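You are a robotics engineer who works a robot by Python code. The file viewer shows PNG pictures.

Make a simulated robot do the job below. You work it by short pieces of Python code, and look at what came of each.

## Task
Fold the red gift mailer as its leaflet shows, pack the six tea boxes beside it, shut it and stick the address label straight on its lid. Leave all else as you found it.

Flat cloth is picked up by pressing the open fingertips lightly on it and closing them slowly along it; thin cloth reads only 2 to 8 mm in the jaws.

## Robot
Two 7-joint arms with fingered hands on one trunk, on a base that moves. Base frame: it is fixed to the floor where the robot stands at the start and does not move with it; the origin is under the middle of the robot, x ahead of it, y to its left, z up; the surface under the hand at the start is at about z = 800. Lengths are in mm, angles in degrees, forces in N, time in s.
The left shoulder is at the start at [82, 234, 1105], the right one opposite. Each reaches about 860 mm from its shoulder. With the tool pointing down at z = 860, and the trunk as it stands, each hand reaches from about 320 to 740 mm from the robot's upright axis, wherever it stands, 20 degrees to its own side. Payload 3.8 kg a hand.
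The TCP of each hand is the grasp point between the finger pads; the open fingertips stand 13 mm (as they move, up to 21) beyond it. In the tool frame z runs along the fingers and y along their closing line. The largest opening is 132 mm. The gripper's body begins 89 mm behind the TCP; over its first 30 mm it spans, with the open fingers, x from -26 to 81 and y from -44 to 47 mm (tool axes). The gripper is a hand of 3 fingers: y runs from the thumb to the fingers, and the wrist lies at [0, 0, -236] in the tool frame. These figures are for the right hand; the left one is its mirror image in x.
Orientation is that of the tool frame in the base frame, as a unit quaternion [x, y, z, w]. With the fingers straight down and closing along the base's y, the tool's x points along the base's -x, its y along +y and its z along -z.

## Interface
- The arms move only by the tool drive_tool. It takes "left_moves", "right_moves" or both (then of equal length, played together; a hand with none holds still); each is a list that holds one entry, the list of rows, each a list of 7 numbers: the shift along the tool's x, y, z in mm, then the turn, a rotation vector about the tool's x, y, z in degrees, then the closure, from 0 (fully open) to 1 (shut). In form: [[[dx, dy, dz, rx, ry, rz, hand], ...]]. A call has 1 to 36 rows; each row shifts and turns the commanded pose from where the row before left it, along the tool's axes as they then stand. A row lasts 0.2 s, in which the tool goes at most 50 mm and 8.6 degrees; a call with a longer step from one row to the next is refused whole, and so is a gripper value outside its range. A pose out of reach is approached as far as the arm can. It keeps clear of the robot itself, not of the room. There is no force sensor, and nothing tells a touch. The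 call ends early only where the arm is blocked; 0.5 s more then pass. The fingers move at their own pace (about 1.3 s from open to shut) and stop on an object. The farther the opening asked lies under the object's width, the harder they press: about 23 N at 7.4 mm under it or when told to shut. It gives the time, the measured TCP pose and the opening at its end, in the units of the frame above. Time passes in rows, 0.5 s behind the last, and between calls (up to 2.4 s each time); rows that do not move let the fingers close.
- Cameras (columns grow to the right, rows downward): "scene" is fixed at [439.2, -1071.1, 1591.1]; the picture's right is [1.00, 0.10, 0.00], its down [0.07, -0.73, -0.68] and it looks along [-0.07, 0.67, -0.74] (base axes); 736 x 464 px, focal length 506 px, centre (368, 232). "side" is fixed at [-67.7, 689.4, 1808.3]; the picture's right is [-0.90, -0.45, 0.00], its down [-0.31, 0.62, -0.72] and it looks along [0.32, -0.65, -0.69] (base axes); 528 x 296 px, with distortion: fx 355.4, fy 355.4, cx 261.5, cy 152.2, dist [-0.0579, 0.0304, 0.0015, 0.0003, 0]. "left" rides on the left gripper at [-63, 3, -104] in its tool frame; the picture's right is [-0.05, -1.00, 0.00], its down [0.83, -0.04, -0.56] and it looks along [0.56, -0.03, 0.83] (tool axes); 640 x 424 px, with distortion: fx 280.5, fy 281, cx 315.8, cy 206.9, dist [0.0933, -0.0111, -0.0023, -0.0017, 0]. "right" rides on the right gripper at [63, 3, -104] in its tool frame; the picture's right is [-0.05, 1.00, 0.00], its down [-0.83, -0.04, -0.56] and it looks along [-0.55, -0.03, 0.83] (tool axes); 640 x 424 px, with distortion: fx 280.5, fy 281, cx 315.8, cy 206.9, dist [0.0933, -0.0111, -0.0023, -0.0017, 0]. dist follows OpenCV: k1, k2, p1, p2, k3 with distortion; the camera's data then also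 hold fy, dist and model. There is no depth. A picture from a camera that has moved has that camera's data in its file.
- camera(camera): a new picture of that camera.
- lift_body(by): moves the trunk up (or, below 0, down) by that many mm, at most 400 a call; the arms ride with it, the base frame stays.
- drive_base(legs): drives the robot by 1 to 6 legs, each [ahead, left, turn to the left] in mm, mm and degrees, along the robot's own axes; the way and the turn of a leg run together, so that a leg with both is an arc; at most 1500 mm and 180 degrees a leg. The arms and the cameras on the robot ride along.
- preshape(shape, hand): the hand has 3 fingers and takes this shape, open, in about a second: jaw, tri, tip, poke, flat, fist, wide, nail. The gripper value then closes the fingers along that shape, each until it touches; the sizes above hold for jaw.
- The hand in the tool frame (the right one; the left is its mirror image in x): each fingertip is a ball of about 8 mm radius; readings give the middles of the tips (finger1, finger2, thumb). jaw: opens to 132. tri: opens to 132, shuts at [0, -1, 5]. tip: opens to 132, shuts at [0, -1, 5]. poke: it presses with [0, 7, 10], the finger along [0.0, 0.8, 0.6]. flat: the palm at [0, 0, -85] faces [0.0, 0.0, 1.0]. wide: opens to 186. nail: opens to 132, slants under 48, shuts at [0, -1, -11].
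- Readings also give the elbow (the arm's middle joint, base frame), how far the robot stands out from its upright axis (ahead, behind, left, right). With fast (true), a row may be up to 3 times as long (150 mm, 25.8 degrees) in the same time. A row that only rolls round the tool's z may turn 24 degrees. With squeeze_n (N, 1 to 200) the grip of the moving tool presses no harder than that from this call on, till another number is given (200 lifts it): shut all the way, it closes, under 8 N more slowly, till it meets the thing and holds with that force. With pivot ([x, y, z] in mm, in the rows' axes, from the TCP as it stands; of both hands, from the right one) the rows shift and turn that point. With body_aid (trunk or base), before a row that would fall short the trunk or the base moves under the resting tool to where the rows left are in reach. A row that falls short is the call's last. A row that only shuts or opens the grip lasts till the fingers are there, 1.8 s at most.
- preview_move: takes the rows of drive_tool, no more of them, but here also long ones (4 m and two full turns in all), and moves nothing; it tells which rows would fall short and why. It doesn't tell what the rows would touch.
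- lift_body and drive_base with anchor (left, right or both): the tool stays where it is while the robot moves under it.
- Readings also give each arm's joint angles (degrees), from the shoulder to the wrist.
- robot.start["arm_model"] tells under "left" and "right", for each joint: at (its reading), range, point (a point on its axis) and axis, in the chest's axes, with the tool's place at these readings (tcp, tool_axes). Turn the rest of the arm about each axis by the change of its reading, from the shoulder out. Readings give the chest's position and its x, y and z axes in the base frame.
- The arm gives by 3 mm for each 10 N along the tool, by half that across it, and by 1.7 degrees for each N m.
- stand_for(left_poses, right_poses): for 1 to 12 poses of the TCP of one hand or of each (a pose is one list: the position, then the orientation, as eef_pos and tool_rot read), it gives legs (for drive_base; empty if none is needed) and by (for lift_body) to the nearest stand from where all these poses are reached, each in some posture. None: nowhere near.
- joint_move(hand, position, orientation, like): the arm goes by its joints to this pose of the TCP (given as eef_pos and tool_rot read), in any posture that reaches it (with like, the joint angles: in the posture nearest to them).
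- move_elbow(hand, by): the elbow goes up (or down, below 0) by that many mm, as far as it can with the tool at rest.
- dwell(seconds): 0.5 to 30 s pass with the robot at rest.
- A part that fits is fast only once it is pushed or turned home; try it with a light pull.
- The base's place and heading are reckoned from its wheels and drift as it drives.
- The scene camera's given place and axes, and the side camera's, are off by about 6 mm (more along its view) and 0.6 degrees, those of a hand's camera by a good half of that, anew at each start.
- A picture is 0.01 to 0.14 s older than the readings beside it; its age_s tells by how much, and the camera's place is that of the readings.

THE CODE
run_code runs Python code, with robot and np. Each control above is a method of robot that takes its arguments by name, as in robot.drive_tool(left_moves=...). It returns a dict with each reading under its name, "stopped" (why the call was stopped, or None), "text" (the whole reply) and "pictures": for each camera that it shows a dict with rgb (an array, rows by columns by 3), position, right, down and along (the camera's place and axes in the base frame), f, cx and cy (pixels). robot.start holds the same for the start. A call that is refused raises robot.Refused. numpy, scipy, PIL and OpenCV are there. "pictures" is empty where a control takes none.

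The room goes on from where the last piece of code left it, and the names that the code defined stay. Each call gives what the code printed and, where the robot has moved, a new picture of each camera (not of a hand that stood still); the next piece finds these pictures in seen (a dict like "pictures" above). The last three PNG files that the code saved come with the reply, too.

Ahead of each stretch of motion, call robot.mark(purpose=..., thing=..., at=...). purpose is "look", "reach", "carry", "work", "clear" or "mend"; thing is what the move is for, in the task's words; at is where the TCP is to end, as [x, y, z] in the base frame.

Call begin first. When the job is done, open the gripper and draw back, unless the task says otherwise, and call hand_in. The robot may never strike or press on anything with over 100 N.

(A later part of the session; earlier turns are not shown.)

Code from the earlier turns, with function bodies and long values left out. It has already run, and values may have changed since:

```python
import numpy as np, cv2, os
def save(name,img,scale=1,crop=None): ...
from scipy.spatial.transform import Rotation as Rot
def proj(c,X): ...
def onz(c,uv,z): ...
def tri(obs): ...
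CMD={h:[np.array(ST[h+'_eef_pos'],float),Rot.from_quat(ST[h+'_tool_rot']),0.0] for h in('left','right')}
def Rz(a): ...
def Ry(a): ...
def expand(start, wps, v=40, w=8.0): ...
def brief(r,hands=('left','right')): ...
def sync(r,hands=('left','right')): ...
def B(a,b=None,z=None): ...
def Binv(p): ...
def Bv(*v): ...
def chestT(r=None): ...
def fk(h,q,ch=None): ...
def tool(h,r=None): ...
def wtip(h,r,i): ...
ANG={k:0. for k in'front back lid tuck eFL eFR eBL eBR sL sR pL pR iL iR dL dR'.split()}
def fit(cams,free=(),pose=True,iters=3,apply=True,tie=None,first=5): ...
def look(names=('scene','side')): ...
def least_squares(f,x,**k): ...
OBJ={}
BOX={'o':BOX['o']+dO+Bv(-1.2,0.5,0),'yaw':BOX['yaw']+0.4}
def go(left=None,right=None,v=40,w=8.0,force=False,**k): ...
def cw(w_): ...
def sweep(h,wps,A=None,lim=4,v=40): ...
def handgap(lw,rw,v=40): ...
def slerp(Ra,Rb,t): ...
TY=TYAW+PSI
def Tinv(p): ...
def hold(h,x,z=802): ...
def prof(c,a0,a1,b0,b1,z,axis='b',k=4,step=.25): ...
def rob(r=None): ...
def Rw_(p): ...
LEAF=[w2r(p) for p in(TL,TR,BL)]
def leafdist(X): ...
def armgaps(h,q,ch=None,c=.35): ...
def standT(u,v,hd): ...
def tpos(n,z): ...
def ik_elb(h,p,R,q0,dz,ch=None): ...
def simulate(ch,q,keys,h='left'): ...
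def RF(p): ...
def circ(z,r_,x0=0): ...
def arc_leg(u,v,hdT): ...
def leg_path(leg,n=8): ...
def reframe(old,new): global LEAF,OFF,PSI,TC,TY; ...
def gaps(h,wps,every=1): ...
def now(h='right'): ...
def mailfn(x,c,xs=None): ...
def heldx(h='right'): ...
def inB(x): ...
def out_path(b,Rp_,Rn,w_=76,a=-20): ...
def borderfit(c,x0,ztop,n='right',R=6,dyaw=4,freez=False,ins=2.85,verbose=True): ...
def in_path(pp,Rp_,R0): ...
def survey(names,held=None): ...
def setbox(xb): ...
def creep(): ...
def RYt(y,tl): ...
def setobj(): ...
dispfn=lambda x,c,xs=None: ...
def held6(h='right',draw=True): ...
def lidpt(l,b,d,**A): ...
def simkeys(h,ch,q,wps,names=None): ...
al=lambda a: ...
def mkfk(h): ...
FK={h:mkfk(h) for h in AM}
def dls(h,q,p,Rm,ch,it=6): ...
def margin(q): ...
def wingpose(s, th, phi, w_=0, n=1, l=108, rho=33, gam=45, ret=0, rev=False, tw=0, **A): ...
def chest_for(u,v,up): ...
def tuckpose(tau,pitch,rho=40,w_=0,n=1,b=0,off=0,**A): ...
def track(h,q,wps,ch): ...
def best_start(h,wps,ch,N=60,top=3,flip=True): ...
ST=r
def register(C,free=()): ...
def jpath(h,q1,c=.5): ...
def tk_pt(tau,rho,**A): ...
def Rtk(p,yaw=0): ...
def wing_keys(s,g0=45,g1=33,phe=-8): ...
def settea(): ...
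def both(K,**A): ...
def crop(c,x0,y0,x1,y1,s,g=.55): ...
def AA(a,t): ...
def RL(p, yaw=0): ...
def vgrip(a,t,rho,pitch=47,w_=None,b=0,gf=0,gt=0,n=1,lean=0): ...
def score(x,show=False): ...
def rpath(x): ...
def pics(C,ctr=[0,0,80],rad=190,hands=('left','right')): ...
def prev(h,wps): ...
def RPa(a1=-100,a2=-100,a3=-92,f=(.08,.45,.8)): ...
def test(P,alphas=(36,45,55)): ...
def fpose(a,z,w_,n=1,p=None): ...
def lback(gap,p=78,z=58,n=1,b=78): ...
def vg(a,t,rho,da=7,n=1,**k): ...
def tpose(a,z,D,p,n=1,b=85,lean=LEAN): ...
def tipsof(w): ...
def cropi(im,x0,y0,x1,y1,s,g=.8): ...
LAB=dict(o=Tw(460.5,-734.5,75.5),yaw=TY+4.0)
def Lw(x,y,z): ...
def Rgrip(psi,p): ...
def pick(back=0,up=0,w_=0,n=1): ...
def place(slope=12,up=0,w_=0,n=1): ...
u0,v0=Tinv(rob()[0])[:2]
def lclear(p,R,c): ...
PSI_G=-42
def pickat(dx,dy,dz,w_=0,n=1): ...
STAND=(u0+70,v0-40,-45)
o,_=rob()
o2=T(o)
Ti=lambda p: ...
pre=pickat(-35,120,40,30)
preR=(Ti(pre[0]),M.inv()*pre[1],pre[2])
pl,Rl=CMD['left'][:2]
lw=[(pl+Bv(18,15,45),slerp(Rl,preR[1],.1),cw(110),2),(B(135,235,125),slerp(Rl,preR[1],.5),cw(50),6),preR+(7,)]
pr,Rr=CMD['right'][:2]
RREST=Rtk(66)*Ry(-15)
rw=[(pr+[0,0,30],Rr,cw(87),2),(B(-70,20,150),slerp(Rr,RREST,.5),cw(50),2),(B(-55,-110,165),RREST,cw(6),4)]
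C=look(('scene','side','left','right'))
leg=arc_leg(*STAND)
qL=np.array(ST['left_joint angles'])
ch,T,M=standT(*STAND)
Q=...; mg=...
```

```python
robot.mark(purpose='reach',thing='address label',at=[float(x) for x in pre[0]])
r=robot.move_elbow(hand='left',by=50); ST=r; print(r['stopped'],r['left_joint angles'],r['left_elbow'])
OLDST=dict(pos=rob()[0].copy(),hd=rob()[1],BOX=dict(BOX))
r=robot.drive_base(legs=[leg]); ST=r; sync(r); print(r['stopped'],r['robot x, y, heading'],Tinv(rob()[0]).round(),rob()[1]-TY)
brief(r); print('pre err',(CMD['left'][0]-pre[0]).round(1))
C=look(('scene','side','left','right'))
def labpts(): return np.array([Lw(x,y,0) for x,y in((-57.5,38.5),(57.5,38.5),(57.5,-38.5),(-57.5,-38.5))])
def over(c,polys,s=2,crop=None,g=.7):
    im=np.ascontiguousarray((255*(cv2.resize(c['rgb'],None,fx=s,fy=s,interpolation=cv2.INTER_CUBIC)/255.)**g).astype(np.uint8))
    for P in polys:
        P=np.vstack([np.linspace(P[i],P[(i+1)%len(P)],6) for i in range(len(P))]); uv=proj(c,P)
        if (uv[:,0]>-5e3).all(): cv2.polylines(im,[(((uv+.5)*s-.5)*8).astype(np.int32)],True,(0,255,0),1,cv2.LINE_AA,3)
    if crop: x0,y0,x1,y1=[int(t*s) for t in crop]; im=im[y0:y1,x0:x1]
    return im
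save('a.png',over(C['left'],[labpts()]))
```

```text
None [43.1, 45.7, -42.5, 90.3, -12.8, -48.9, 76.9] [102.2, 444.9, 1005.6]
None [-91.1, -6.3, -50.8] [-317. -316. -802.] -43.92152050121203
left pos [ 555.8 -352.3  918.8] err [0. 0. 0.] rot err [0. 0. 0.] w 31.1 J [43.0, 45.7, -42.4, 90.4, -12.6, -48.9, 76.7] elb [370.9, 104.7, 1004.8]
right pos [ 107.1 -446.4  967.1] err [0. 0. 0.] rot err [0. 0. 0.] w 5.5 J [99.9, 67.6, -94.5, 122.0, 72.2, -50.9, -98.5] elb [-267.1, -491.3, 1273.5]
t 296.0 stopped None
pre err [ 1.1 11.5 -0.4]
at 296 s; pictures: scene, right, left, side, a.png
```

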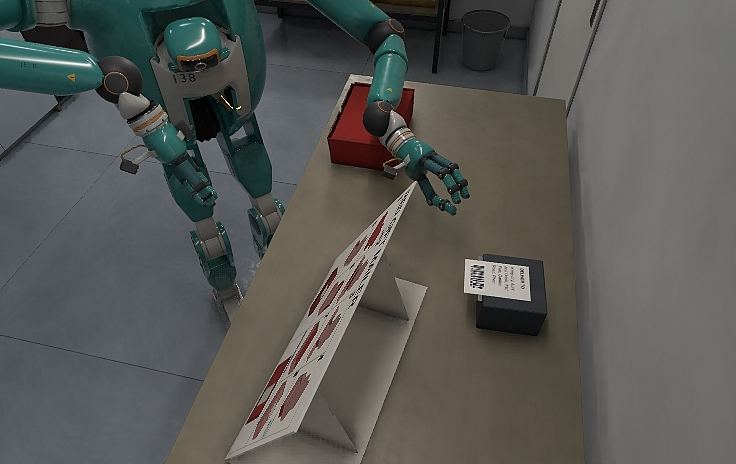

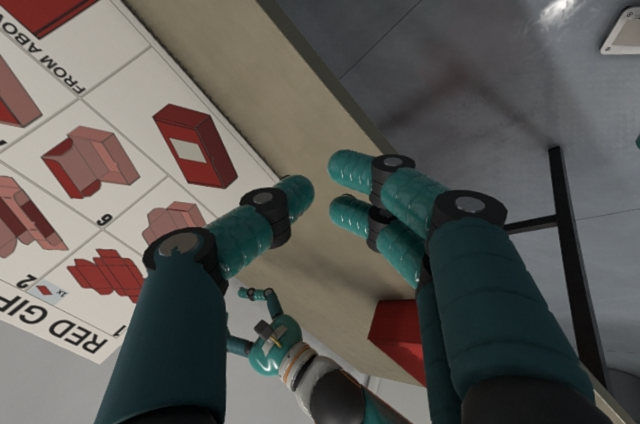

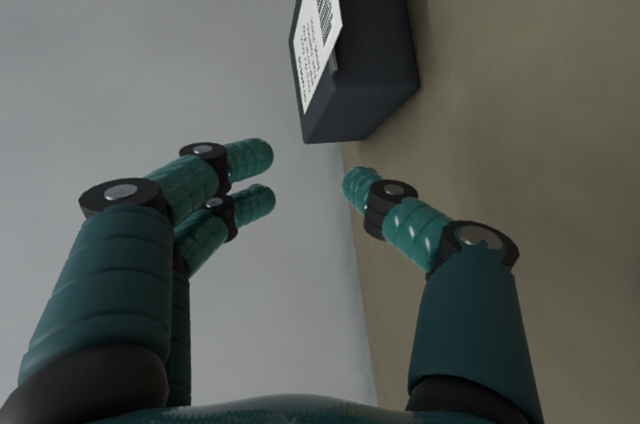

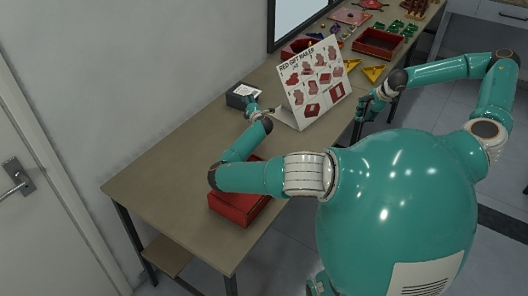

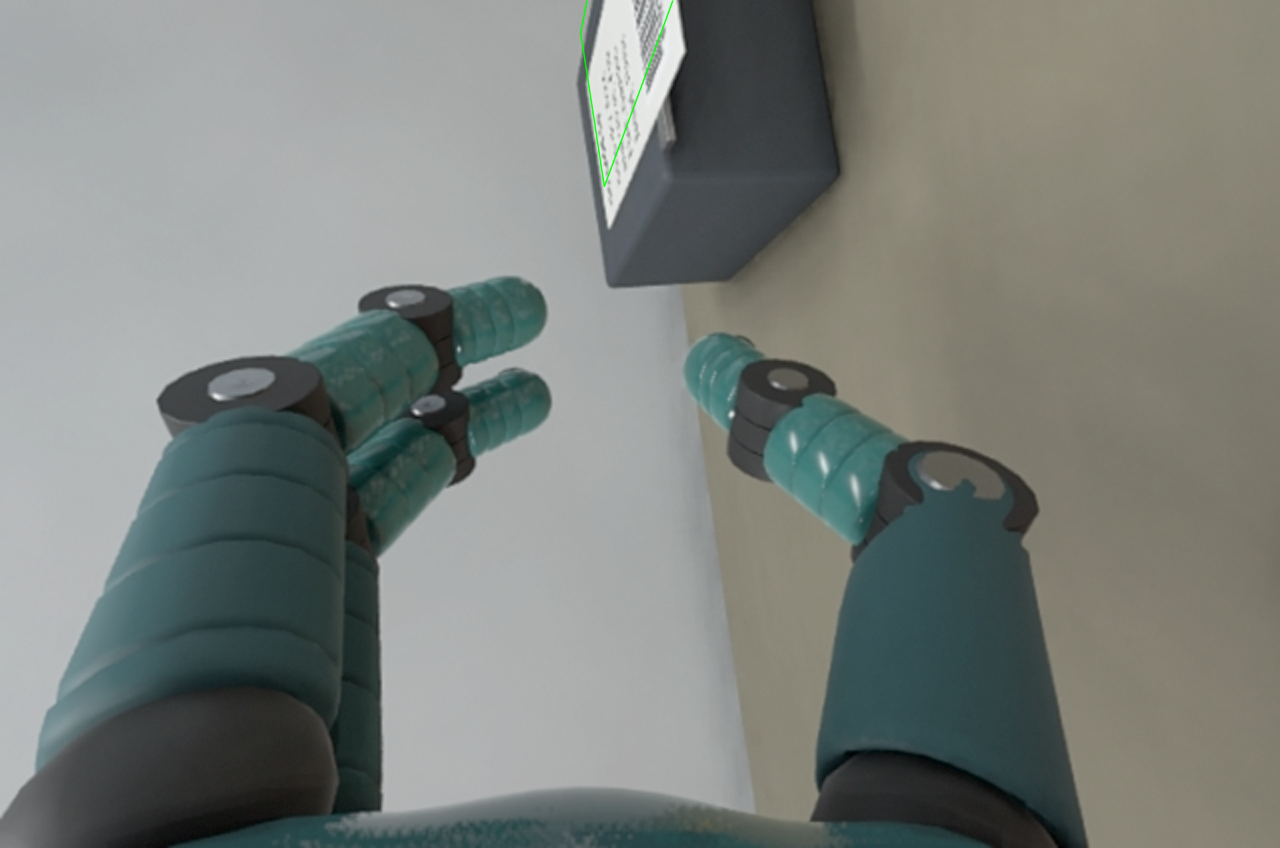

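```python
c=C['left']
obs=[((610,227),(57.5,38.5,0)),((685,52),(-57.5,38.5,0)),((667,176),(-25,56.3,-2.5)),((840,176),(-25,56.3,-73)),((609,286),(82.5,56,-2.5)),((731,279),(82.5,56,-73))]
U=np.array([((u+.5)/2-.5,(v+.5)/2-.5) for (u,v),_ in obs]); X=np.array([p for _,p in obs],float)
for u,p in zip(U,X): print(p,(Rz(-LAB['yaw']).apply(onz(c,u,LAB['o'][2]+p[2])-LAB['o'])-p).round(1))
def f(x,zf=.3): return np.r_[(proj(c,LAB['o']+[x[0],x[1],x[3]]+Rz(LAB['yaw']+x[2]).apply(X))-U).ravel(),x[3]*zf,x[2]*.3]
s=least_squares(f,np.zeros(4)); print(s.x.round(1),s.fun.round(1))
# fingertips in the fixed cameras
ims=[]
for n in('scene',):
    cc=C[n]; im=over(cc,[],6,g=.8)
    for h in('left','right'):
        for i in range(3):
            u=proj(cc,wtip(h,ST,i)); cv2.circle(im,tuple(int(t) for t in (u+.5)*6),4,(255,255,0),-1)
    save('a.png',np.hstack([im[150*6:240*6,400*6:490*6],im[140*6:230*6,150*6:240*6]]))
save('b.png',cv2.rotate(over(C['right'],[np.array([LEAF[0],LEAF[1],LEAF[1]+LEAF[2]-LEAF[0],LEAF[2]])],3,crop=(0,0,330,424)),cv2.ROTATE_180))
```

```text
[57.5 38.5  0. ] [ 0.3 20.5  0. ]
[-57.5  38.5   0. ] [ 6.5 18.5  0. ]
[-25.   56.3  -2.5] [ 8.1 19.3  0. ]
[-25.   56.3 -73. ] [ 6.9 21.7  0. ]
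[82.5 56.  -2.5] [ 3.3 22.7  0. ]
[ 82.5  56.  -73. ] [ 0.2 24.2  0. ]
[ 6.3 20.6  0.3  0.4] [-1.3  2.9  0.8  1.5  1.2 -0.5  0.9 -2.6 -0.9 -0.6 -2.5 -0.8  0.1  0.1]
at 296 s; pictures: a.png, b.png
```

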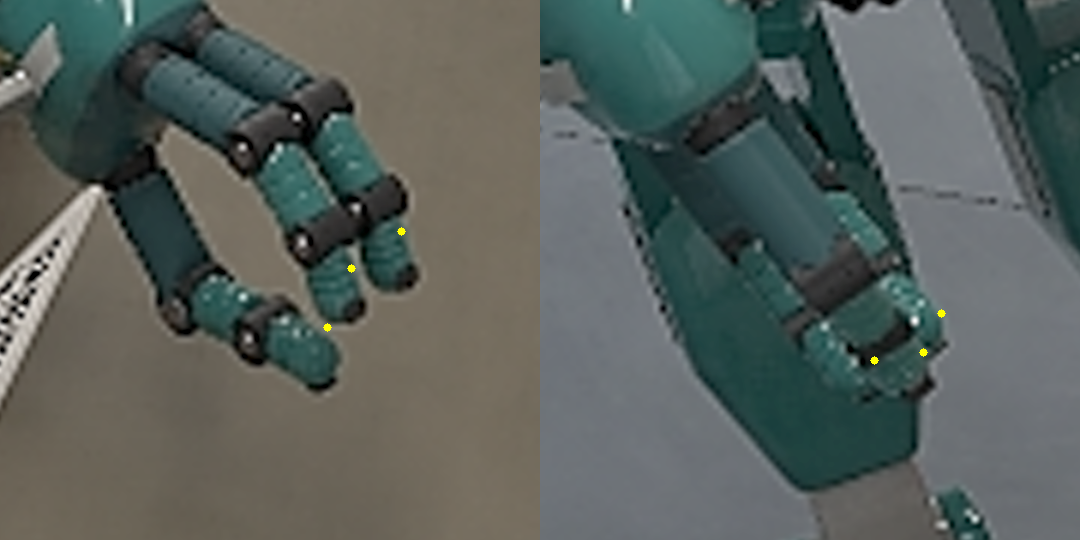

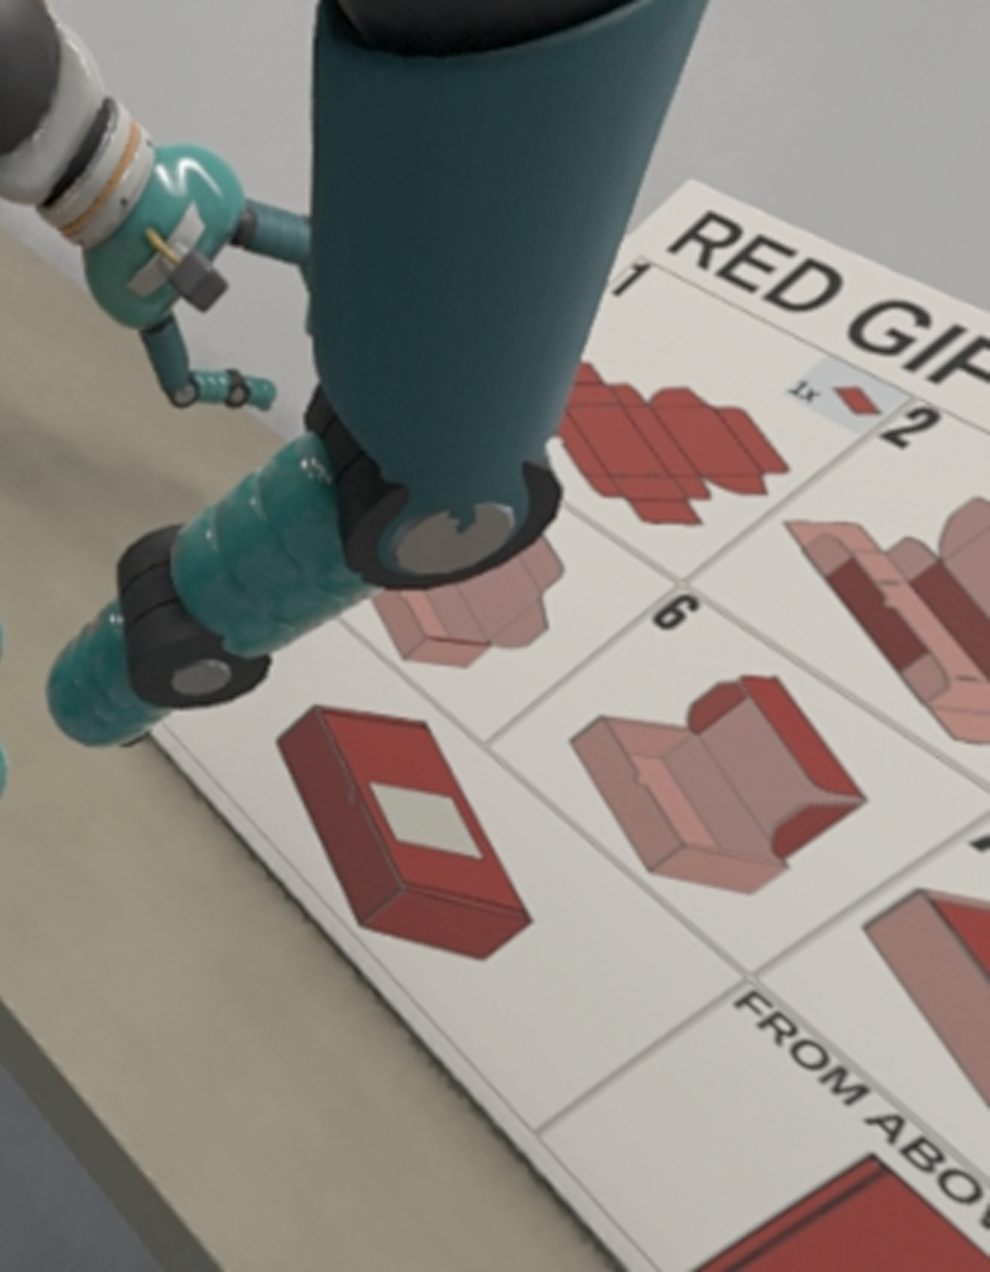

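```python
Hh=cv2.getPerspectiveTransform(np.float32([(317,707),(427,721),(531,922),(405,885)]),np.float32([(-80,124),(80,124),(80,-124),(-80,-124)]))
print(cv2.perspectiveTransform(np.float32([[(370,781),(452,798),(482,858),(398,838)]]),Hh).round())
old=np.array([Lw(-57.5,38.5,0),Lw(57.5,38.5,0),Lw(0,-38.5,0)])
LAB['o']=LAB['o']+[s.x[0],s.x[1],0]; LAB['yaw']+=.6
reframe(old,np.array([Lw(-57.5,38.5,0),Lw(57.5,38.5,0),Lw(0,-38.5,0)]))
print(Tinv(LAB['o']).round(1),Tinv(OBJ['disp'][0]).round())
P=[pickat(-16,48,4,30,3)]
for p,R,c_ in expand(CMD['left'],P+[pickat(0,0,0,30)]): print(lclear(p,R,c_))
print(Rz(-LAB['yaw']).apply(CMD['left'][0]-pick()[0]).round()); gaps('left',P+[pickat(0,0,0,30)])
```

```text
[[[-52.  24.]
  [ 59.  22.]
  [ 58. -53.]
  [-53. -54.]]]
turn 0.6 shift [ 6.1 20.6] res [[0.0, -0.0], [0.0, -0.0], [0.0, 0.0]]
[ 460.5 -734.5   75.5] [ 492. -734.   37.]
{'leaf': ('cam', 78), 'bar': ('thtip', np.float64(74.3))}
{'leaf': ('cam', 62), 'bar': ('thtip', np.float64(52.6))}
{'leaf': ('cam', 52), 'bar': ('f2tip', np.float64(31.8))}
{'leaf': ('cam', 45), 'bar': ('f2tip', np.float64(17.4))}
{'leaf': ('cam', 49), 'bar': ('thtip', np.float64(13.3))}
[-38. 112.  40.]
{'armleaf': (87, 4), 'handleaf': (45, 3), 'armlid': (43, 2), 'handlid': (90, 0)} end [ 59.  26. -44.  47. -23. -30.  83.] elb [ 105. -310.  214.]
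at 296 s; pictures: none, as the robot has not moved
```

```python
robot.mark(purpose='reach',thing='address label',at=[float(x) for x in pick()[0]])
r=go(left=P)
C=look(('scene','side','left'))
bar=np.array([Lw(x,y,-2) for x,y in((-34,50),(-26,50),(-26,-50),(-34,-50))])
save('a.png',over(C['left'],[labpts(),bar],4,crop=(180,0,460,260)))
save('b.png',over(C['left'],[],4,crop=(180,0,460,260)))
im=over(C['scene'],[labpts()],8,g=.8)
for i in range(3):
    u=proj(C['scene'],wtip('left',ST,i)); cv2.circle(im,tuple(int(t) for t in (u+.5)*8),4,(255,255,0),-1)
save('c.png',im[200*8:320*8,420*8:560*8])
```

```text
left pos [ 575.7 -416.9  884.7] err [ 0.1 -0.2  1.5] rot err [ 0.  -0.1  0.2] w 31.2 J [50.2, 33.7, -43.0, 67.2, -18.8, -38.8, 78.8] elb [348.2, 29.6, 996.2]
t 297.2 stopped None
at 297 s; pictures: scene, left, side, a.png, b.png, c.png
```

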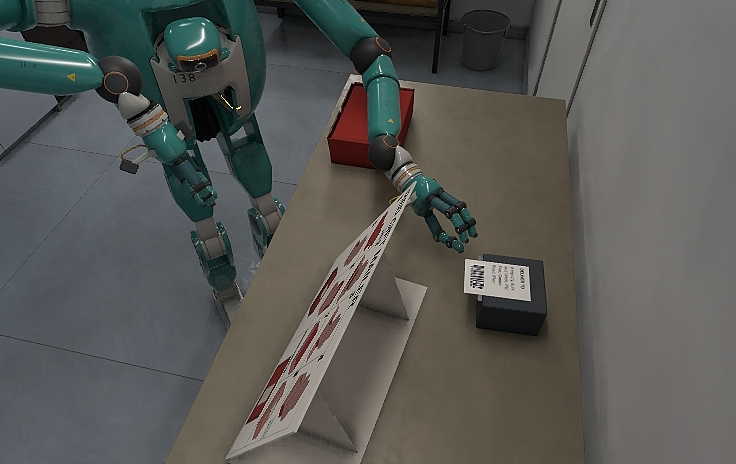

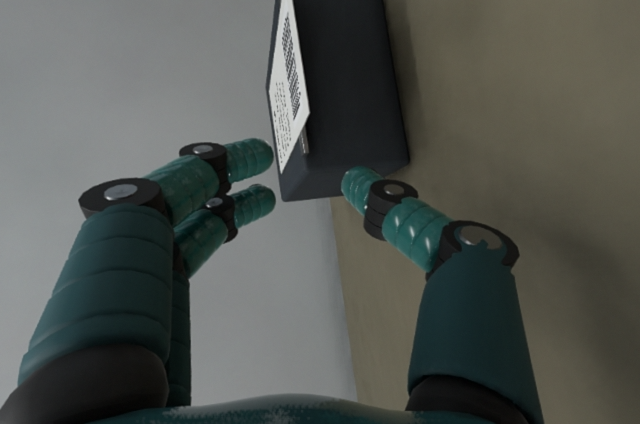

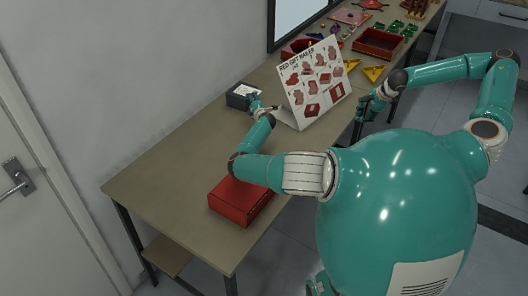

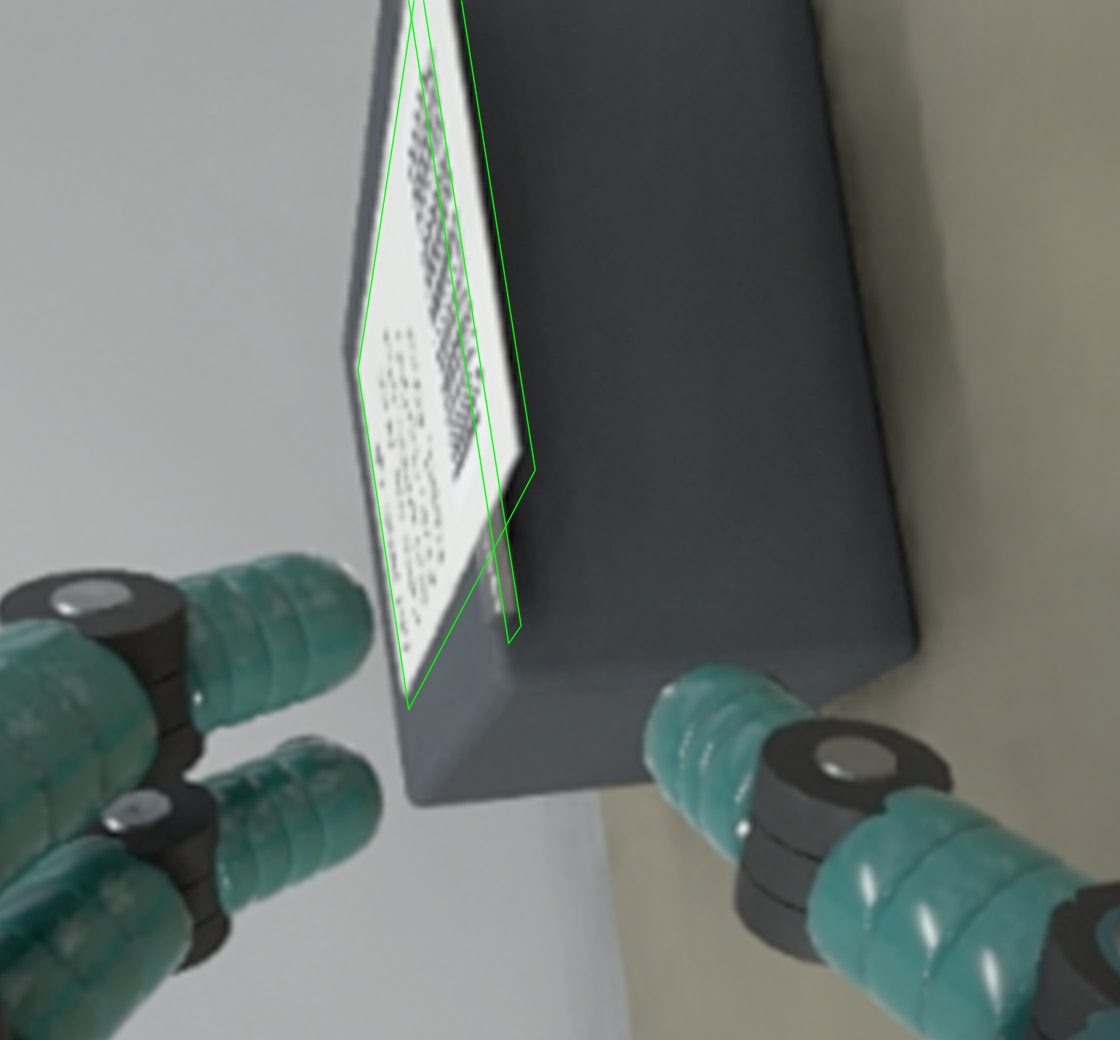

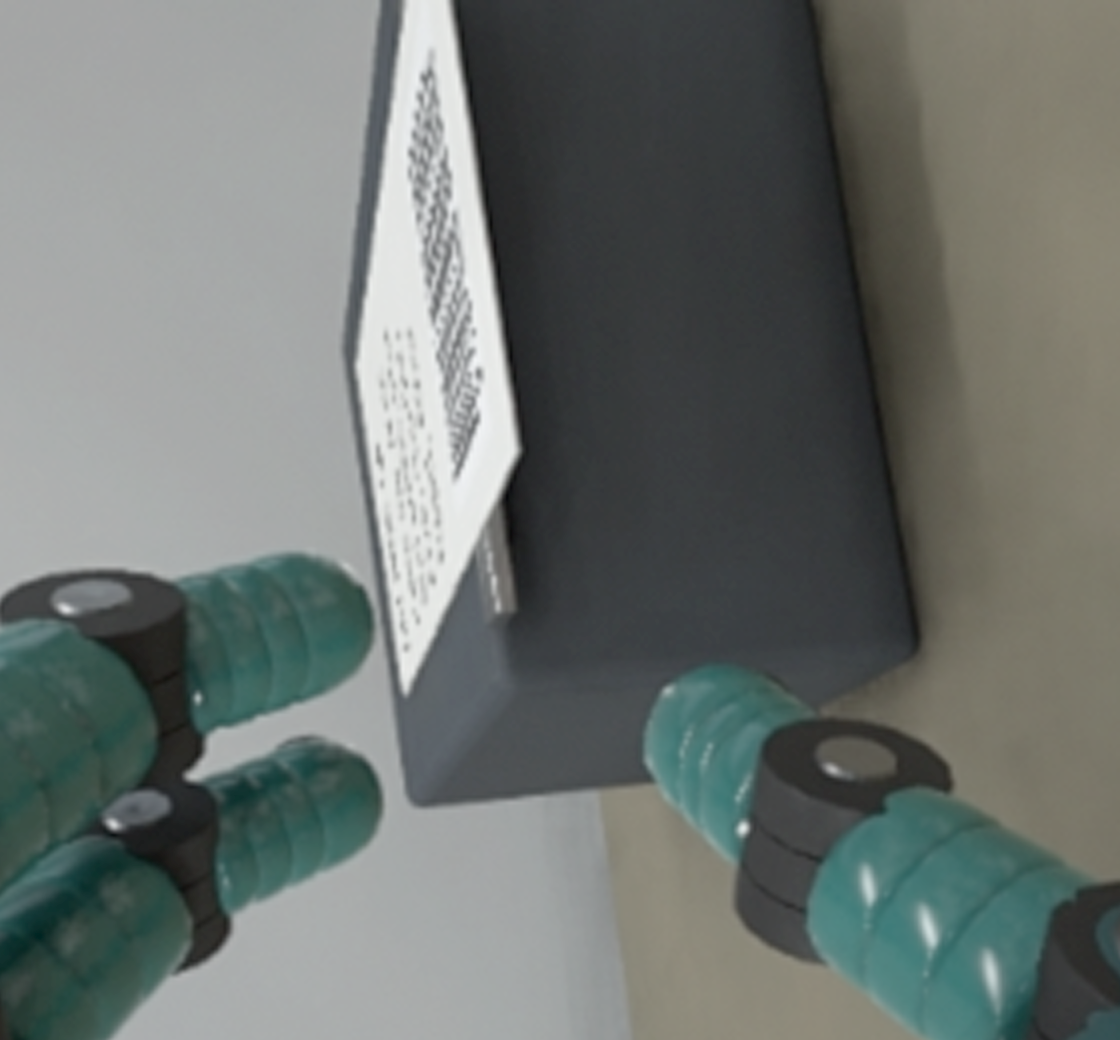

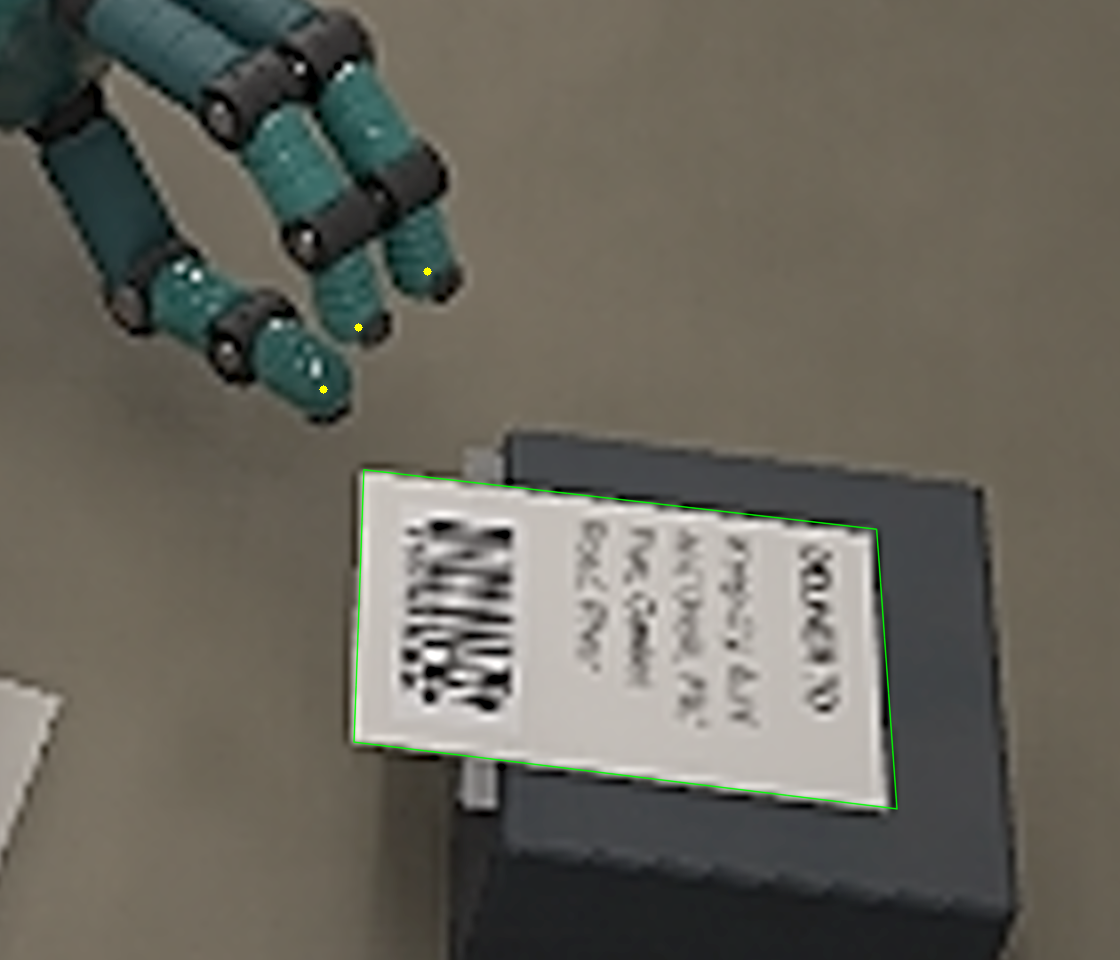

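```python
c1=c; c2=C['left']
px2=lambda x,y:(180+(x+.5)/4-.5,(y+.5)/4-.5)
Li=lambda p:Rz(-LAB['yaw']).apply(np.array(p)-LAB['o'])
for a_,b_ in((U[1],px2(522,451)),(U[0],px2(404,696))):
    X_,e=tri([(c1,a_),(c2,b_)]); print(Li(X_).round(1),np.round(e,1))
O=[(c1,U[1],(-1,1)),(c1,U[0],(1,1)),(c2,px2(522,451),(-1,1)),(c2,px2(404,696),(1,1)),(c2,px2(357,360),(1,-1))]
sc=C['scene']; pS=lambda x,y:(420+(x+.5)/8-.5,200+(y+.5)/8-.5)
OS=[(pS(360,471),(-1,1)),(pS(875,528),(1,1)),(pS(888,807),(1,-1)),(pS(354,741),(-1,-1))]
def f(x):
    W=lambda s_:LAB['o']+Rz(LAB['yaw']).apply(x[:3])+Rz(LAB['yaw']+x[3]).apply([s_[0]*x[4]/2,s_[1]*x[5]/2,0])
    return np.r_[np.ravel([proj(cc,W(s_))-u for cc,u,s_ in O]),np.ravel([proj(sc,W(s_))-u+x[6:8] for u,s_ in OS]),x[6:8]*.7]
s=least_squares(f,[0,0,0,0,115,77,0,0]); print(s.x.round(1),s.fun.round(1))
print(Li(onz(c2,px2(516,611),LAB['o'][2]-3)).round(1),Li(onz(c2,px2(497,622),LAB['o'][2]+0)).round(1))
```

```text
[-53.8  34.7  -0.5] [0.6 0.6]
[53.8 36.8  0.4] [0.8 0.8]
[  1.   -2.5   0.1  -0.  112.7  76.   -0.9  -1. ] [-0.7 -1.  -1.3  0.1  1.   0.9  0.5 -0.1 -0.3  0.1  0.7  0.1 -0.7  0.3
  0.2  0.1  0.3  0.1 -0.6 -0.7]
[-29.2  46.3  -3. ] [-29.1  47.7   0. ]
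at 297 s; pictures: none, as the robot has not moved
```

```python
LAB['o']=Lw(1.2,-2.5,0); LL,LW=56.7,38
def labpts(): return np.array([Lw(x,y,0) for x,y in((-LL,LW),(LL,LW),(LL,-LW),(-LL,-LW))])
GP=np.array([-43.3,23,0.])
robot.mark(purpose='reach',thing='address label',at=[float(x) for x in pick()[0]])
r=go(left=[pickat(-5,12,0,26,2),pickat(0,0,-.5,18,2),pickat(0,0,-.5,0,1)],squeeze_n=10)
C=look(('scene','side','left'))
save('a.png',over(C['left'],[labpts()],4,crop=(180,0,460,260)))
im=over(C['scene'],[labpts()],8,g=.8)
save('c.png',im[200*8:320*8,420*8:560*8])
print([Li(wtip('left',ST,i)).round(1) for i in range(3)],ST['left_fingertips'])
```

```text
left pos [ 592.  -470.2  879. ] err [-0.4 -1.3  0.3] rot err [ 0.  -0.1  0.2] w 0.9 J [59.4, 24.0, -42.0, 44.3, -24.2, -29.1, 82.3] elb [323.1, -43.2, 1015.4]
t 299.6 stopped None
[array([-50.5,  11.9,   6.4]), array([-33.9,  29.2,   6.3]), array([-47.2,  24.4,  -6.8])] [[-11.9, 6.3, 4.0], [12.0, 6.4, 4.9], [-0.4, -8.0, 2.1]]
at 300 s; pictures: scene, left, side, a.png, c.png
```

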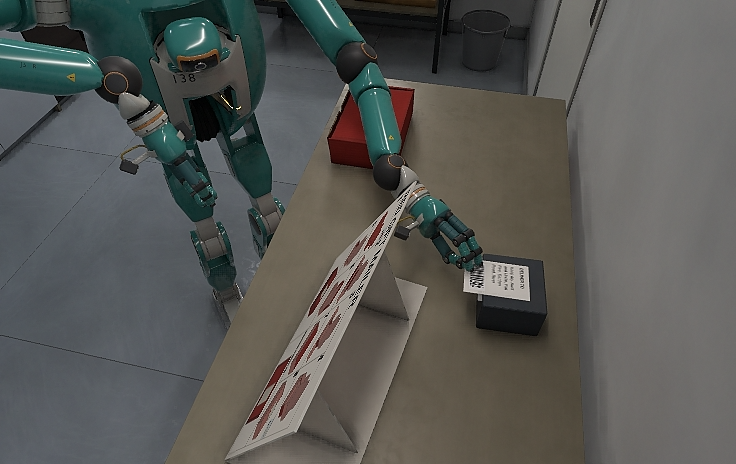

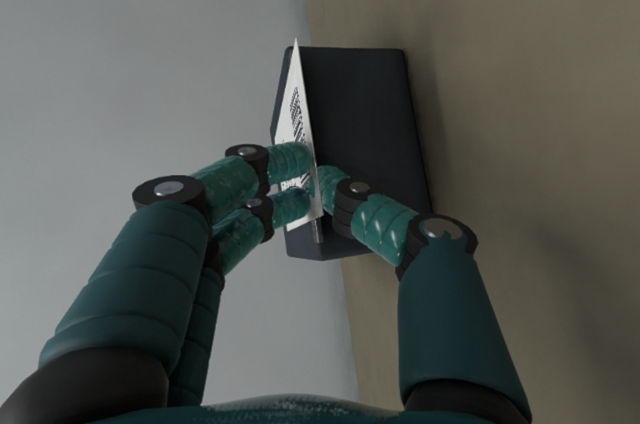

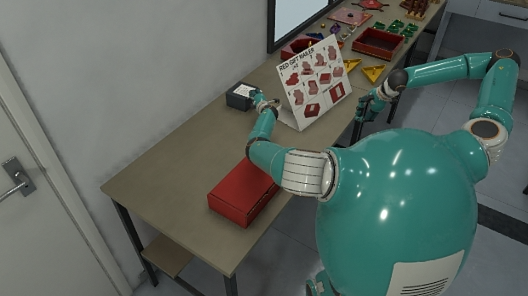

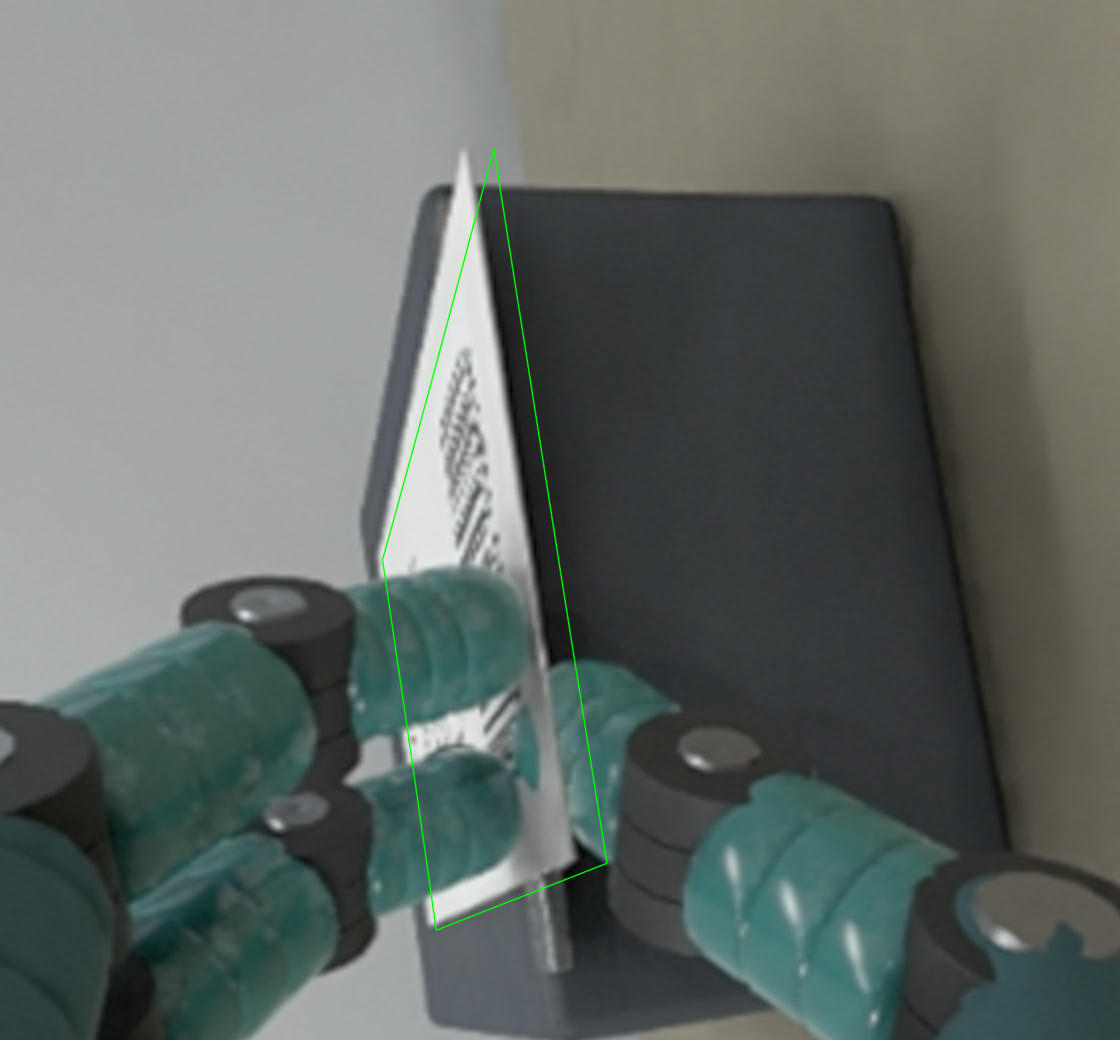

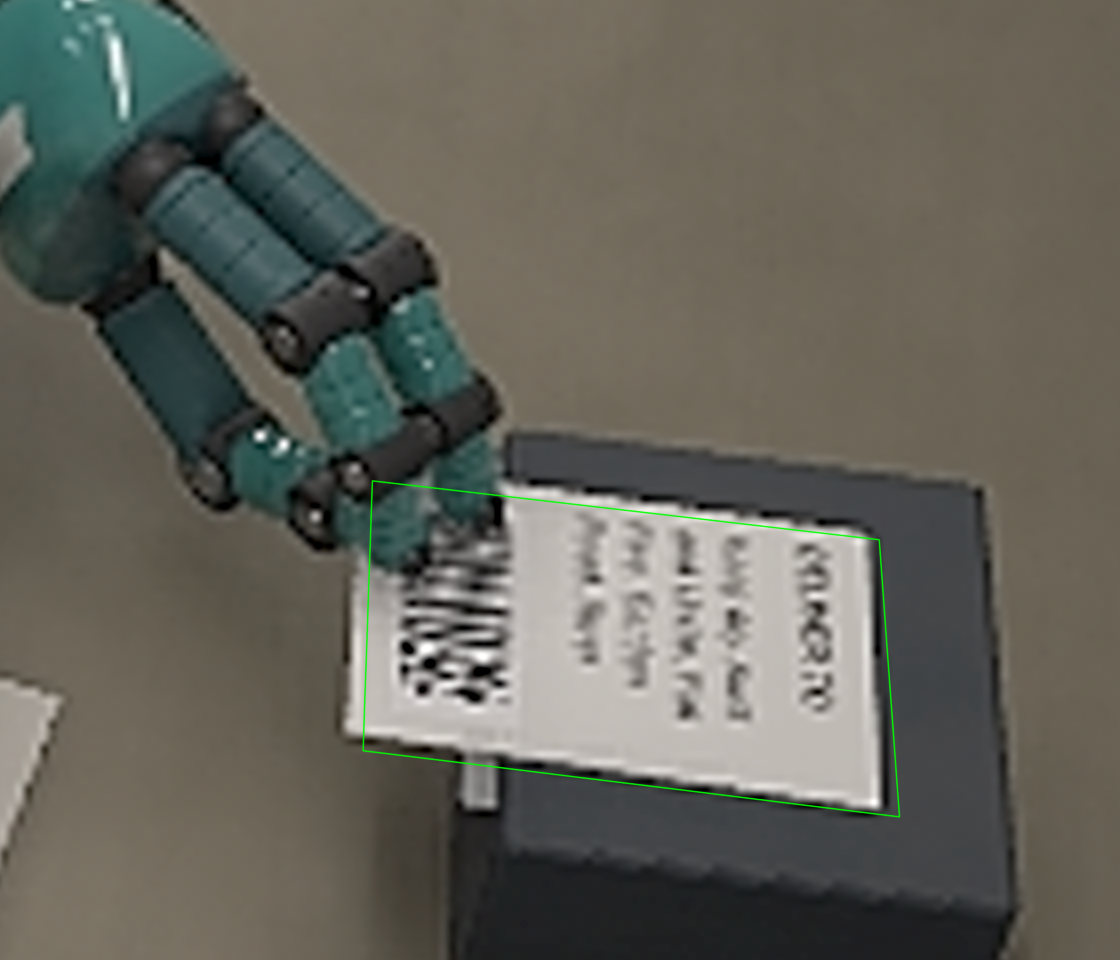

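```python
robot.mark(purpose='carry',thing='address label',at=[float(x) for x in place(14)[0]])
r=go(left=[pickat(-4,0,8,0,2),pickat(-8,12,32,0,2)])
C=look(('scene','side','left'))
save('a.png',over(C['left'],[],4,crop=(180,0,460,260)))
im=over(C['scene'],[],8,g=.8)
save('c.png',im[200*8:320*8,420*8:560*8])
print(ST['left_fingertips'])
```

```text
left pos [ 583.9 -458.6  911.3] err [-1.  -2.   0.1] rot err [0.  0.  0.2] w 0.3 J [58.0, 30.3, -44.4, 58.0, -15.0, -36.8, 76.7] elb [346.2, -13.7, 1020.6]
t 300.9 stopped None
[[-11.9, 6.3, 4.0], [11.3, 5.2, 5.1], [-0.4, -8.0, 2.1]]
at 301 s; pictures: scene, left, side, a.png, c.png
```

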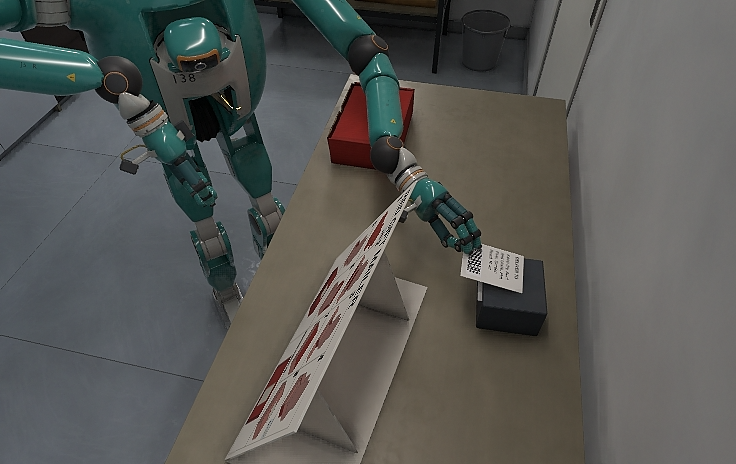

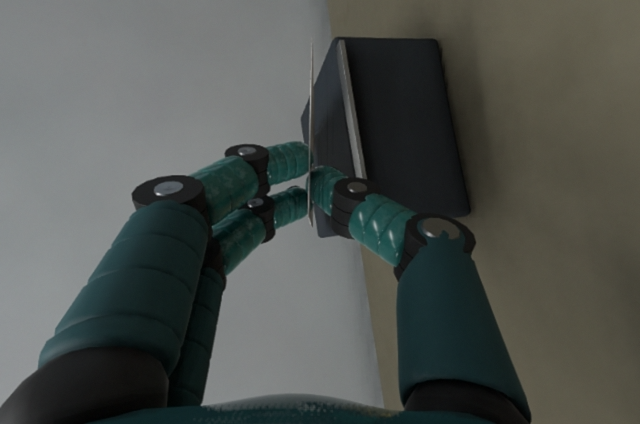

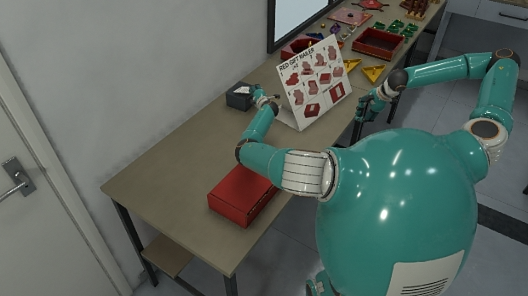

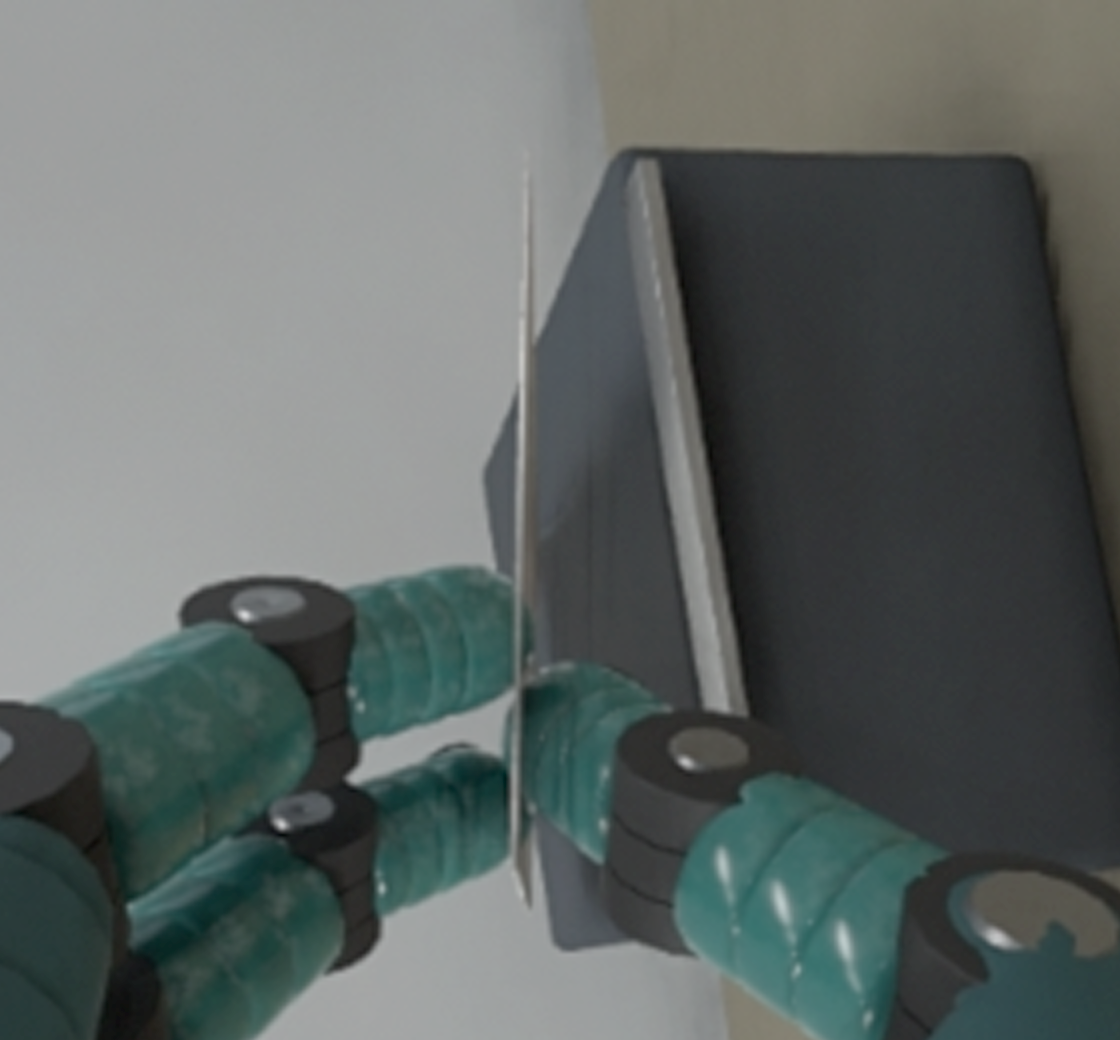

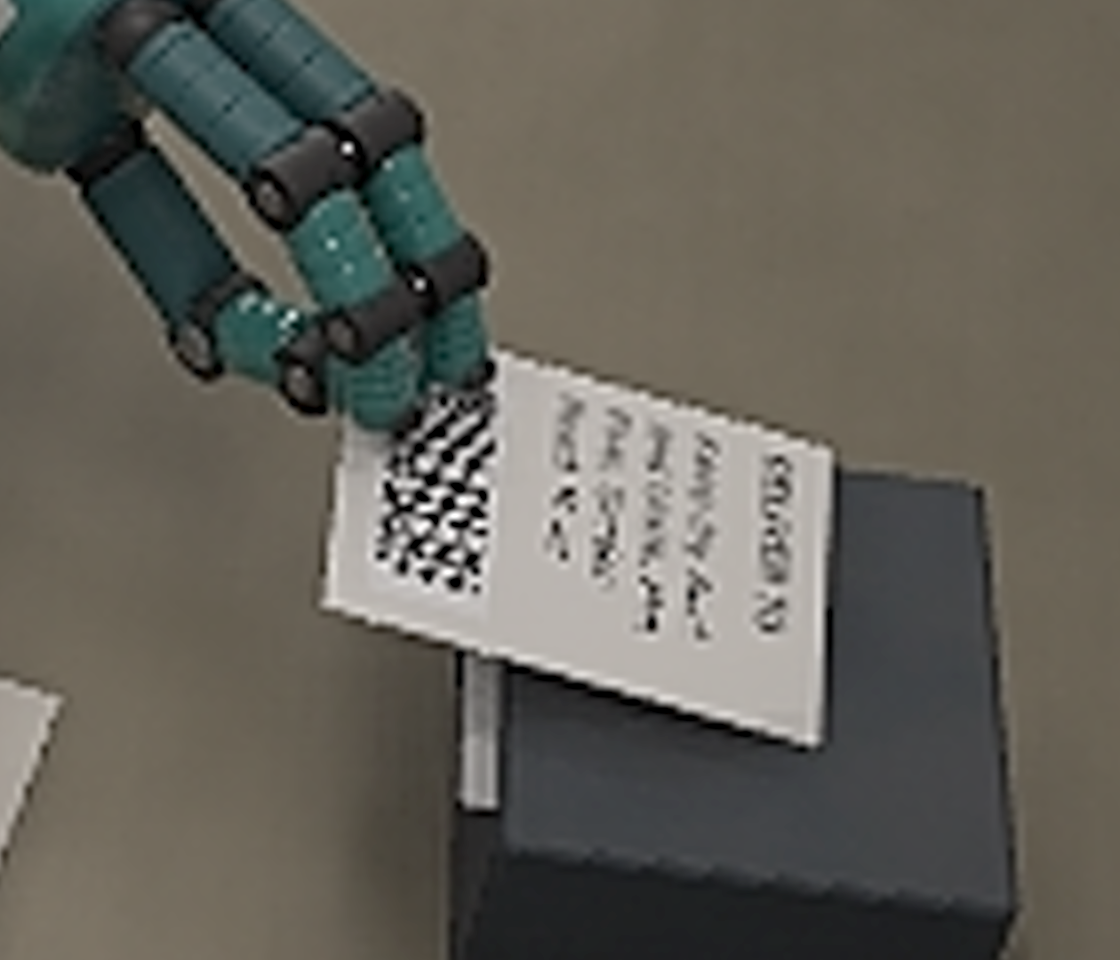

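```python
cl=C['left']; sc=C['scene']; pT,RT=tool('left')
CO=np.array([(-LL,LW,0),(LL,LW,0),(LL,-LW,0),(-LL,-LW,0)])  # near-left, far-left, far-right, near-right
def labW(x,p=None,R=None):
    if p is None: p,R=tool('left')
    return p+R.apply(x[:3]+(Rot.from_rotvec(np.radians(x[3:6]))*RG0).apply(CO-GP))
RG0=Rgrip(PSI_G,0).inv()
OL=[(0,px2(513,858)),(1,px2(530,908)),(3,px2(527,152))]; OS=[(1,pS(834,447)),(2,pS(820,747)),(3,pS(322,605))]
def f(x):
    W=labW(x); return np.r_[np.ravel([proj(cl,W[i])-u for i,u in OL]),proj(cl,W[2])[0]-px2(535,480)[0],np.ravel([proj(sc,W[i])-u+np.array([-.9,-1]) for i,u in OS]),(x[1]+.7)*.7]
s=least_squares(f,[0,-.5,4.5,0,0,0]); XG=s.x; print(XG.round(1),s.fun.round(1)); print(Li(labW(XG)).round(1))
```

```text
[ 3.2  2.5  4.6  1.2 -1.5 -2.2] [ 0.5  1.6  0.1  0.9  0.2 -1.8  0.4  1.   0.5  1.6  0.6  1.9  0.9  2.2]
[[-61.8  49.5  40.7]
 [ 48.   50.1  12.4]
 [ 45.1 -24.8  -0.1]
 [-64.7 -25.4  28.2]]
at 301 s; pictures: none, as the robot has not moved
```

```python
P=[pickat(-14,35,65,0,2),pickat(-28,90,80,0,2)]
for p,R,c_ in expand(CMD['left'],P): print(lclear(p,R,c_),Li(labW(XG,p,R))[:,2].min().round())
r=go(left=P)
Cg=look(('scene','side','left'))
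leg=arc_leg(-385,-285,0); print(leg)
G=[[int(min(armgaps(h,np.array(ST[h+'_joint angles']),ch_)[k] for _,ch_ in leg_path(leg))) for k in('armleaf','handleaf','armlid','handlid')] for h in('left','right')]; print(G)
save('a.png',over(Cg['left'],[labW(XG)],4,crop=(180,0,460,260)))
save('c.png',over(Cg['scene'],[labW(XG)],8,g=.8,crop=(400,150,540,270)))
print(ST['left_fingertips'])
```

```text
{'leaf': ('cam', 26), 'bar': ('thtip', np.float64(41.3))} 16.0
{'leaf': ('cam', 28), 'bar': ('thtip', np.float64(58.2))} 33.0
{'leaf': ('cam', 50), 'bar': ('thtip', np.float64(75.4))} 40.0
{'leaf': ('cam', 77), 'bar': ('thtip', np.float64(98.0))} 48.0
left pos [ 568.  -377.6  958.1] err [-0.   0.3 -1.1] rot err [ 0.  -0.1  0.2] w 0.2 J [49.1, 45.4, -42.2, 87.5, -6.3, -49.5, 72.2] elb [381.7, 80.9, 1025.5]
t 302.8 stopped None
[-82.5876853239921, 15.499082949503366, 44.521520501212024]
[[239, 142, 93, 80], [332, 166, 272, 65]]
[[-11.9, 6.3, 4.0], [11.3, 5.2, 5.1], [-0.4, -8.0, 2.1]]
at 303 s; pictures: scene, left, side, a.png, c.png
```

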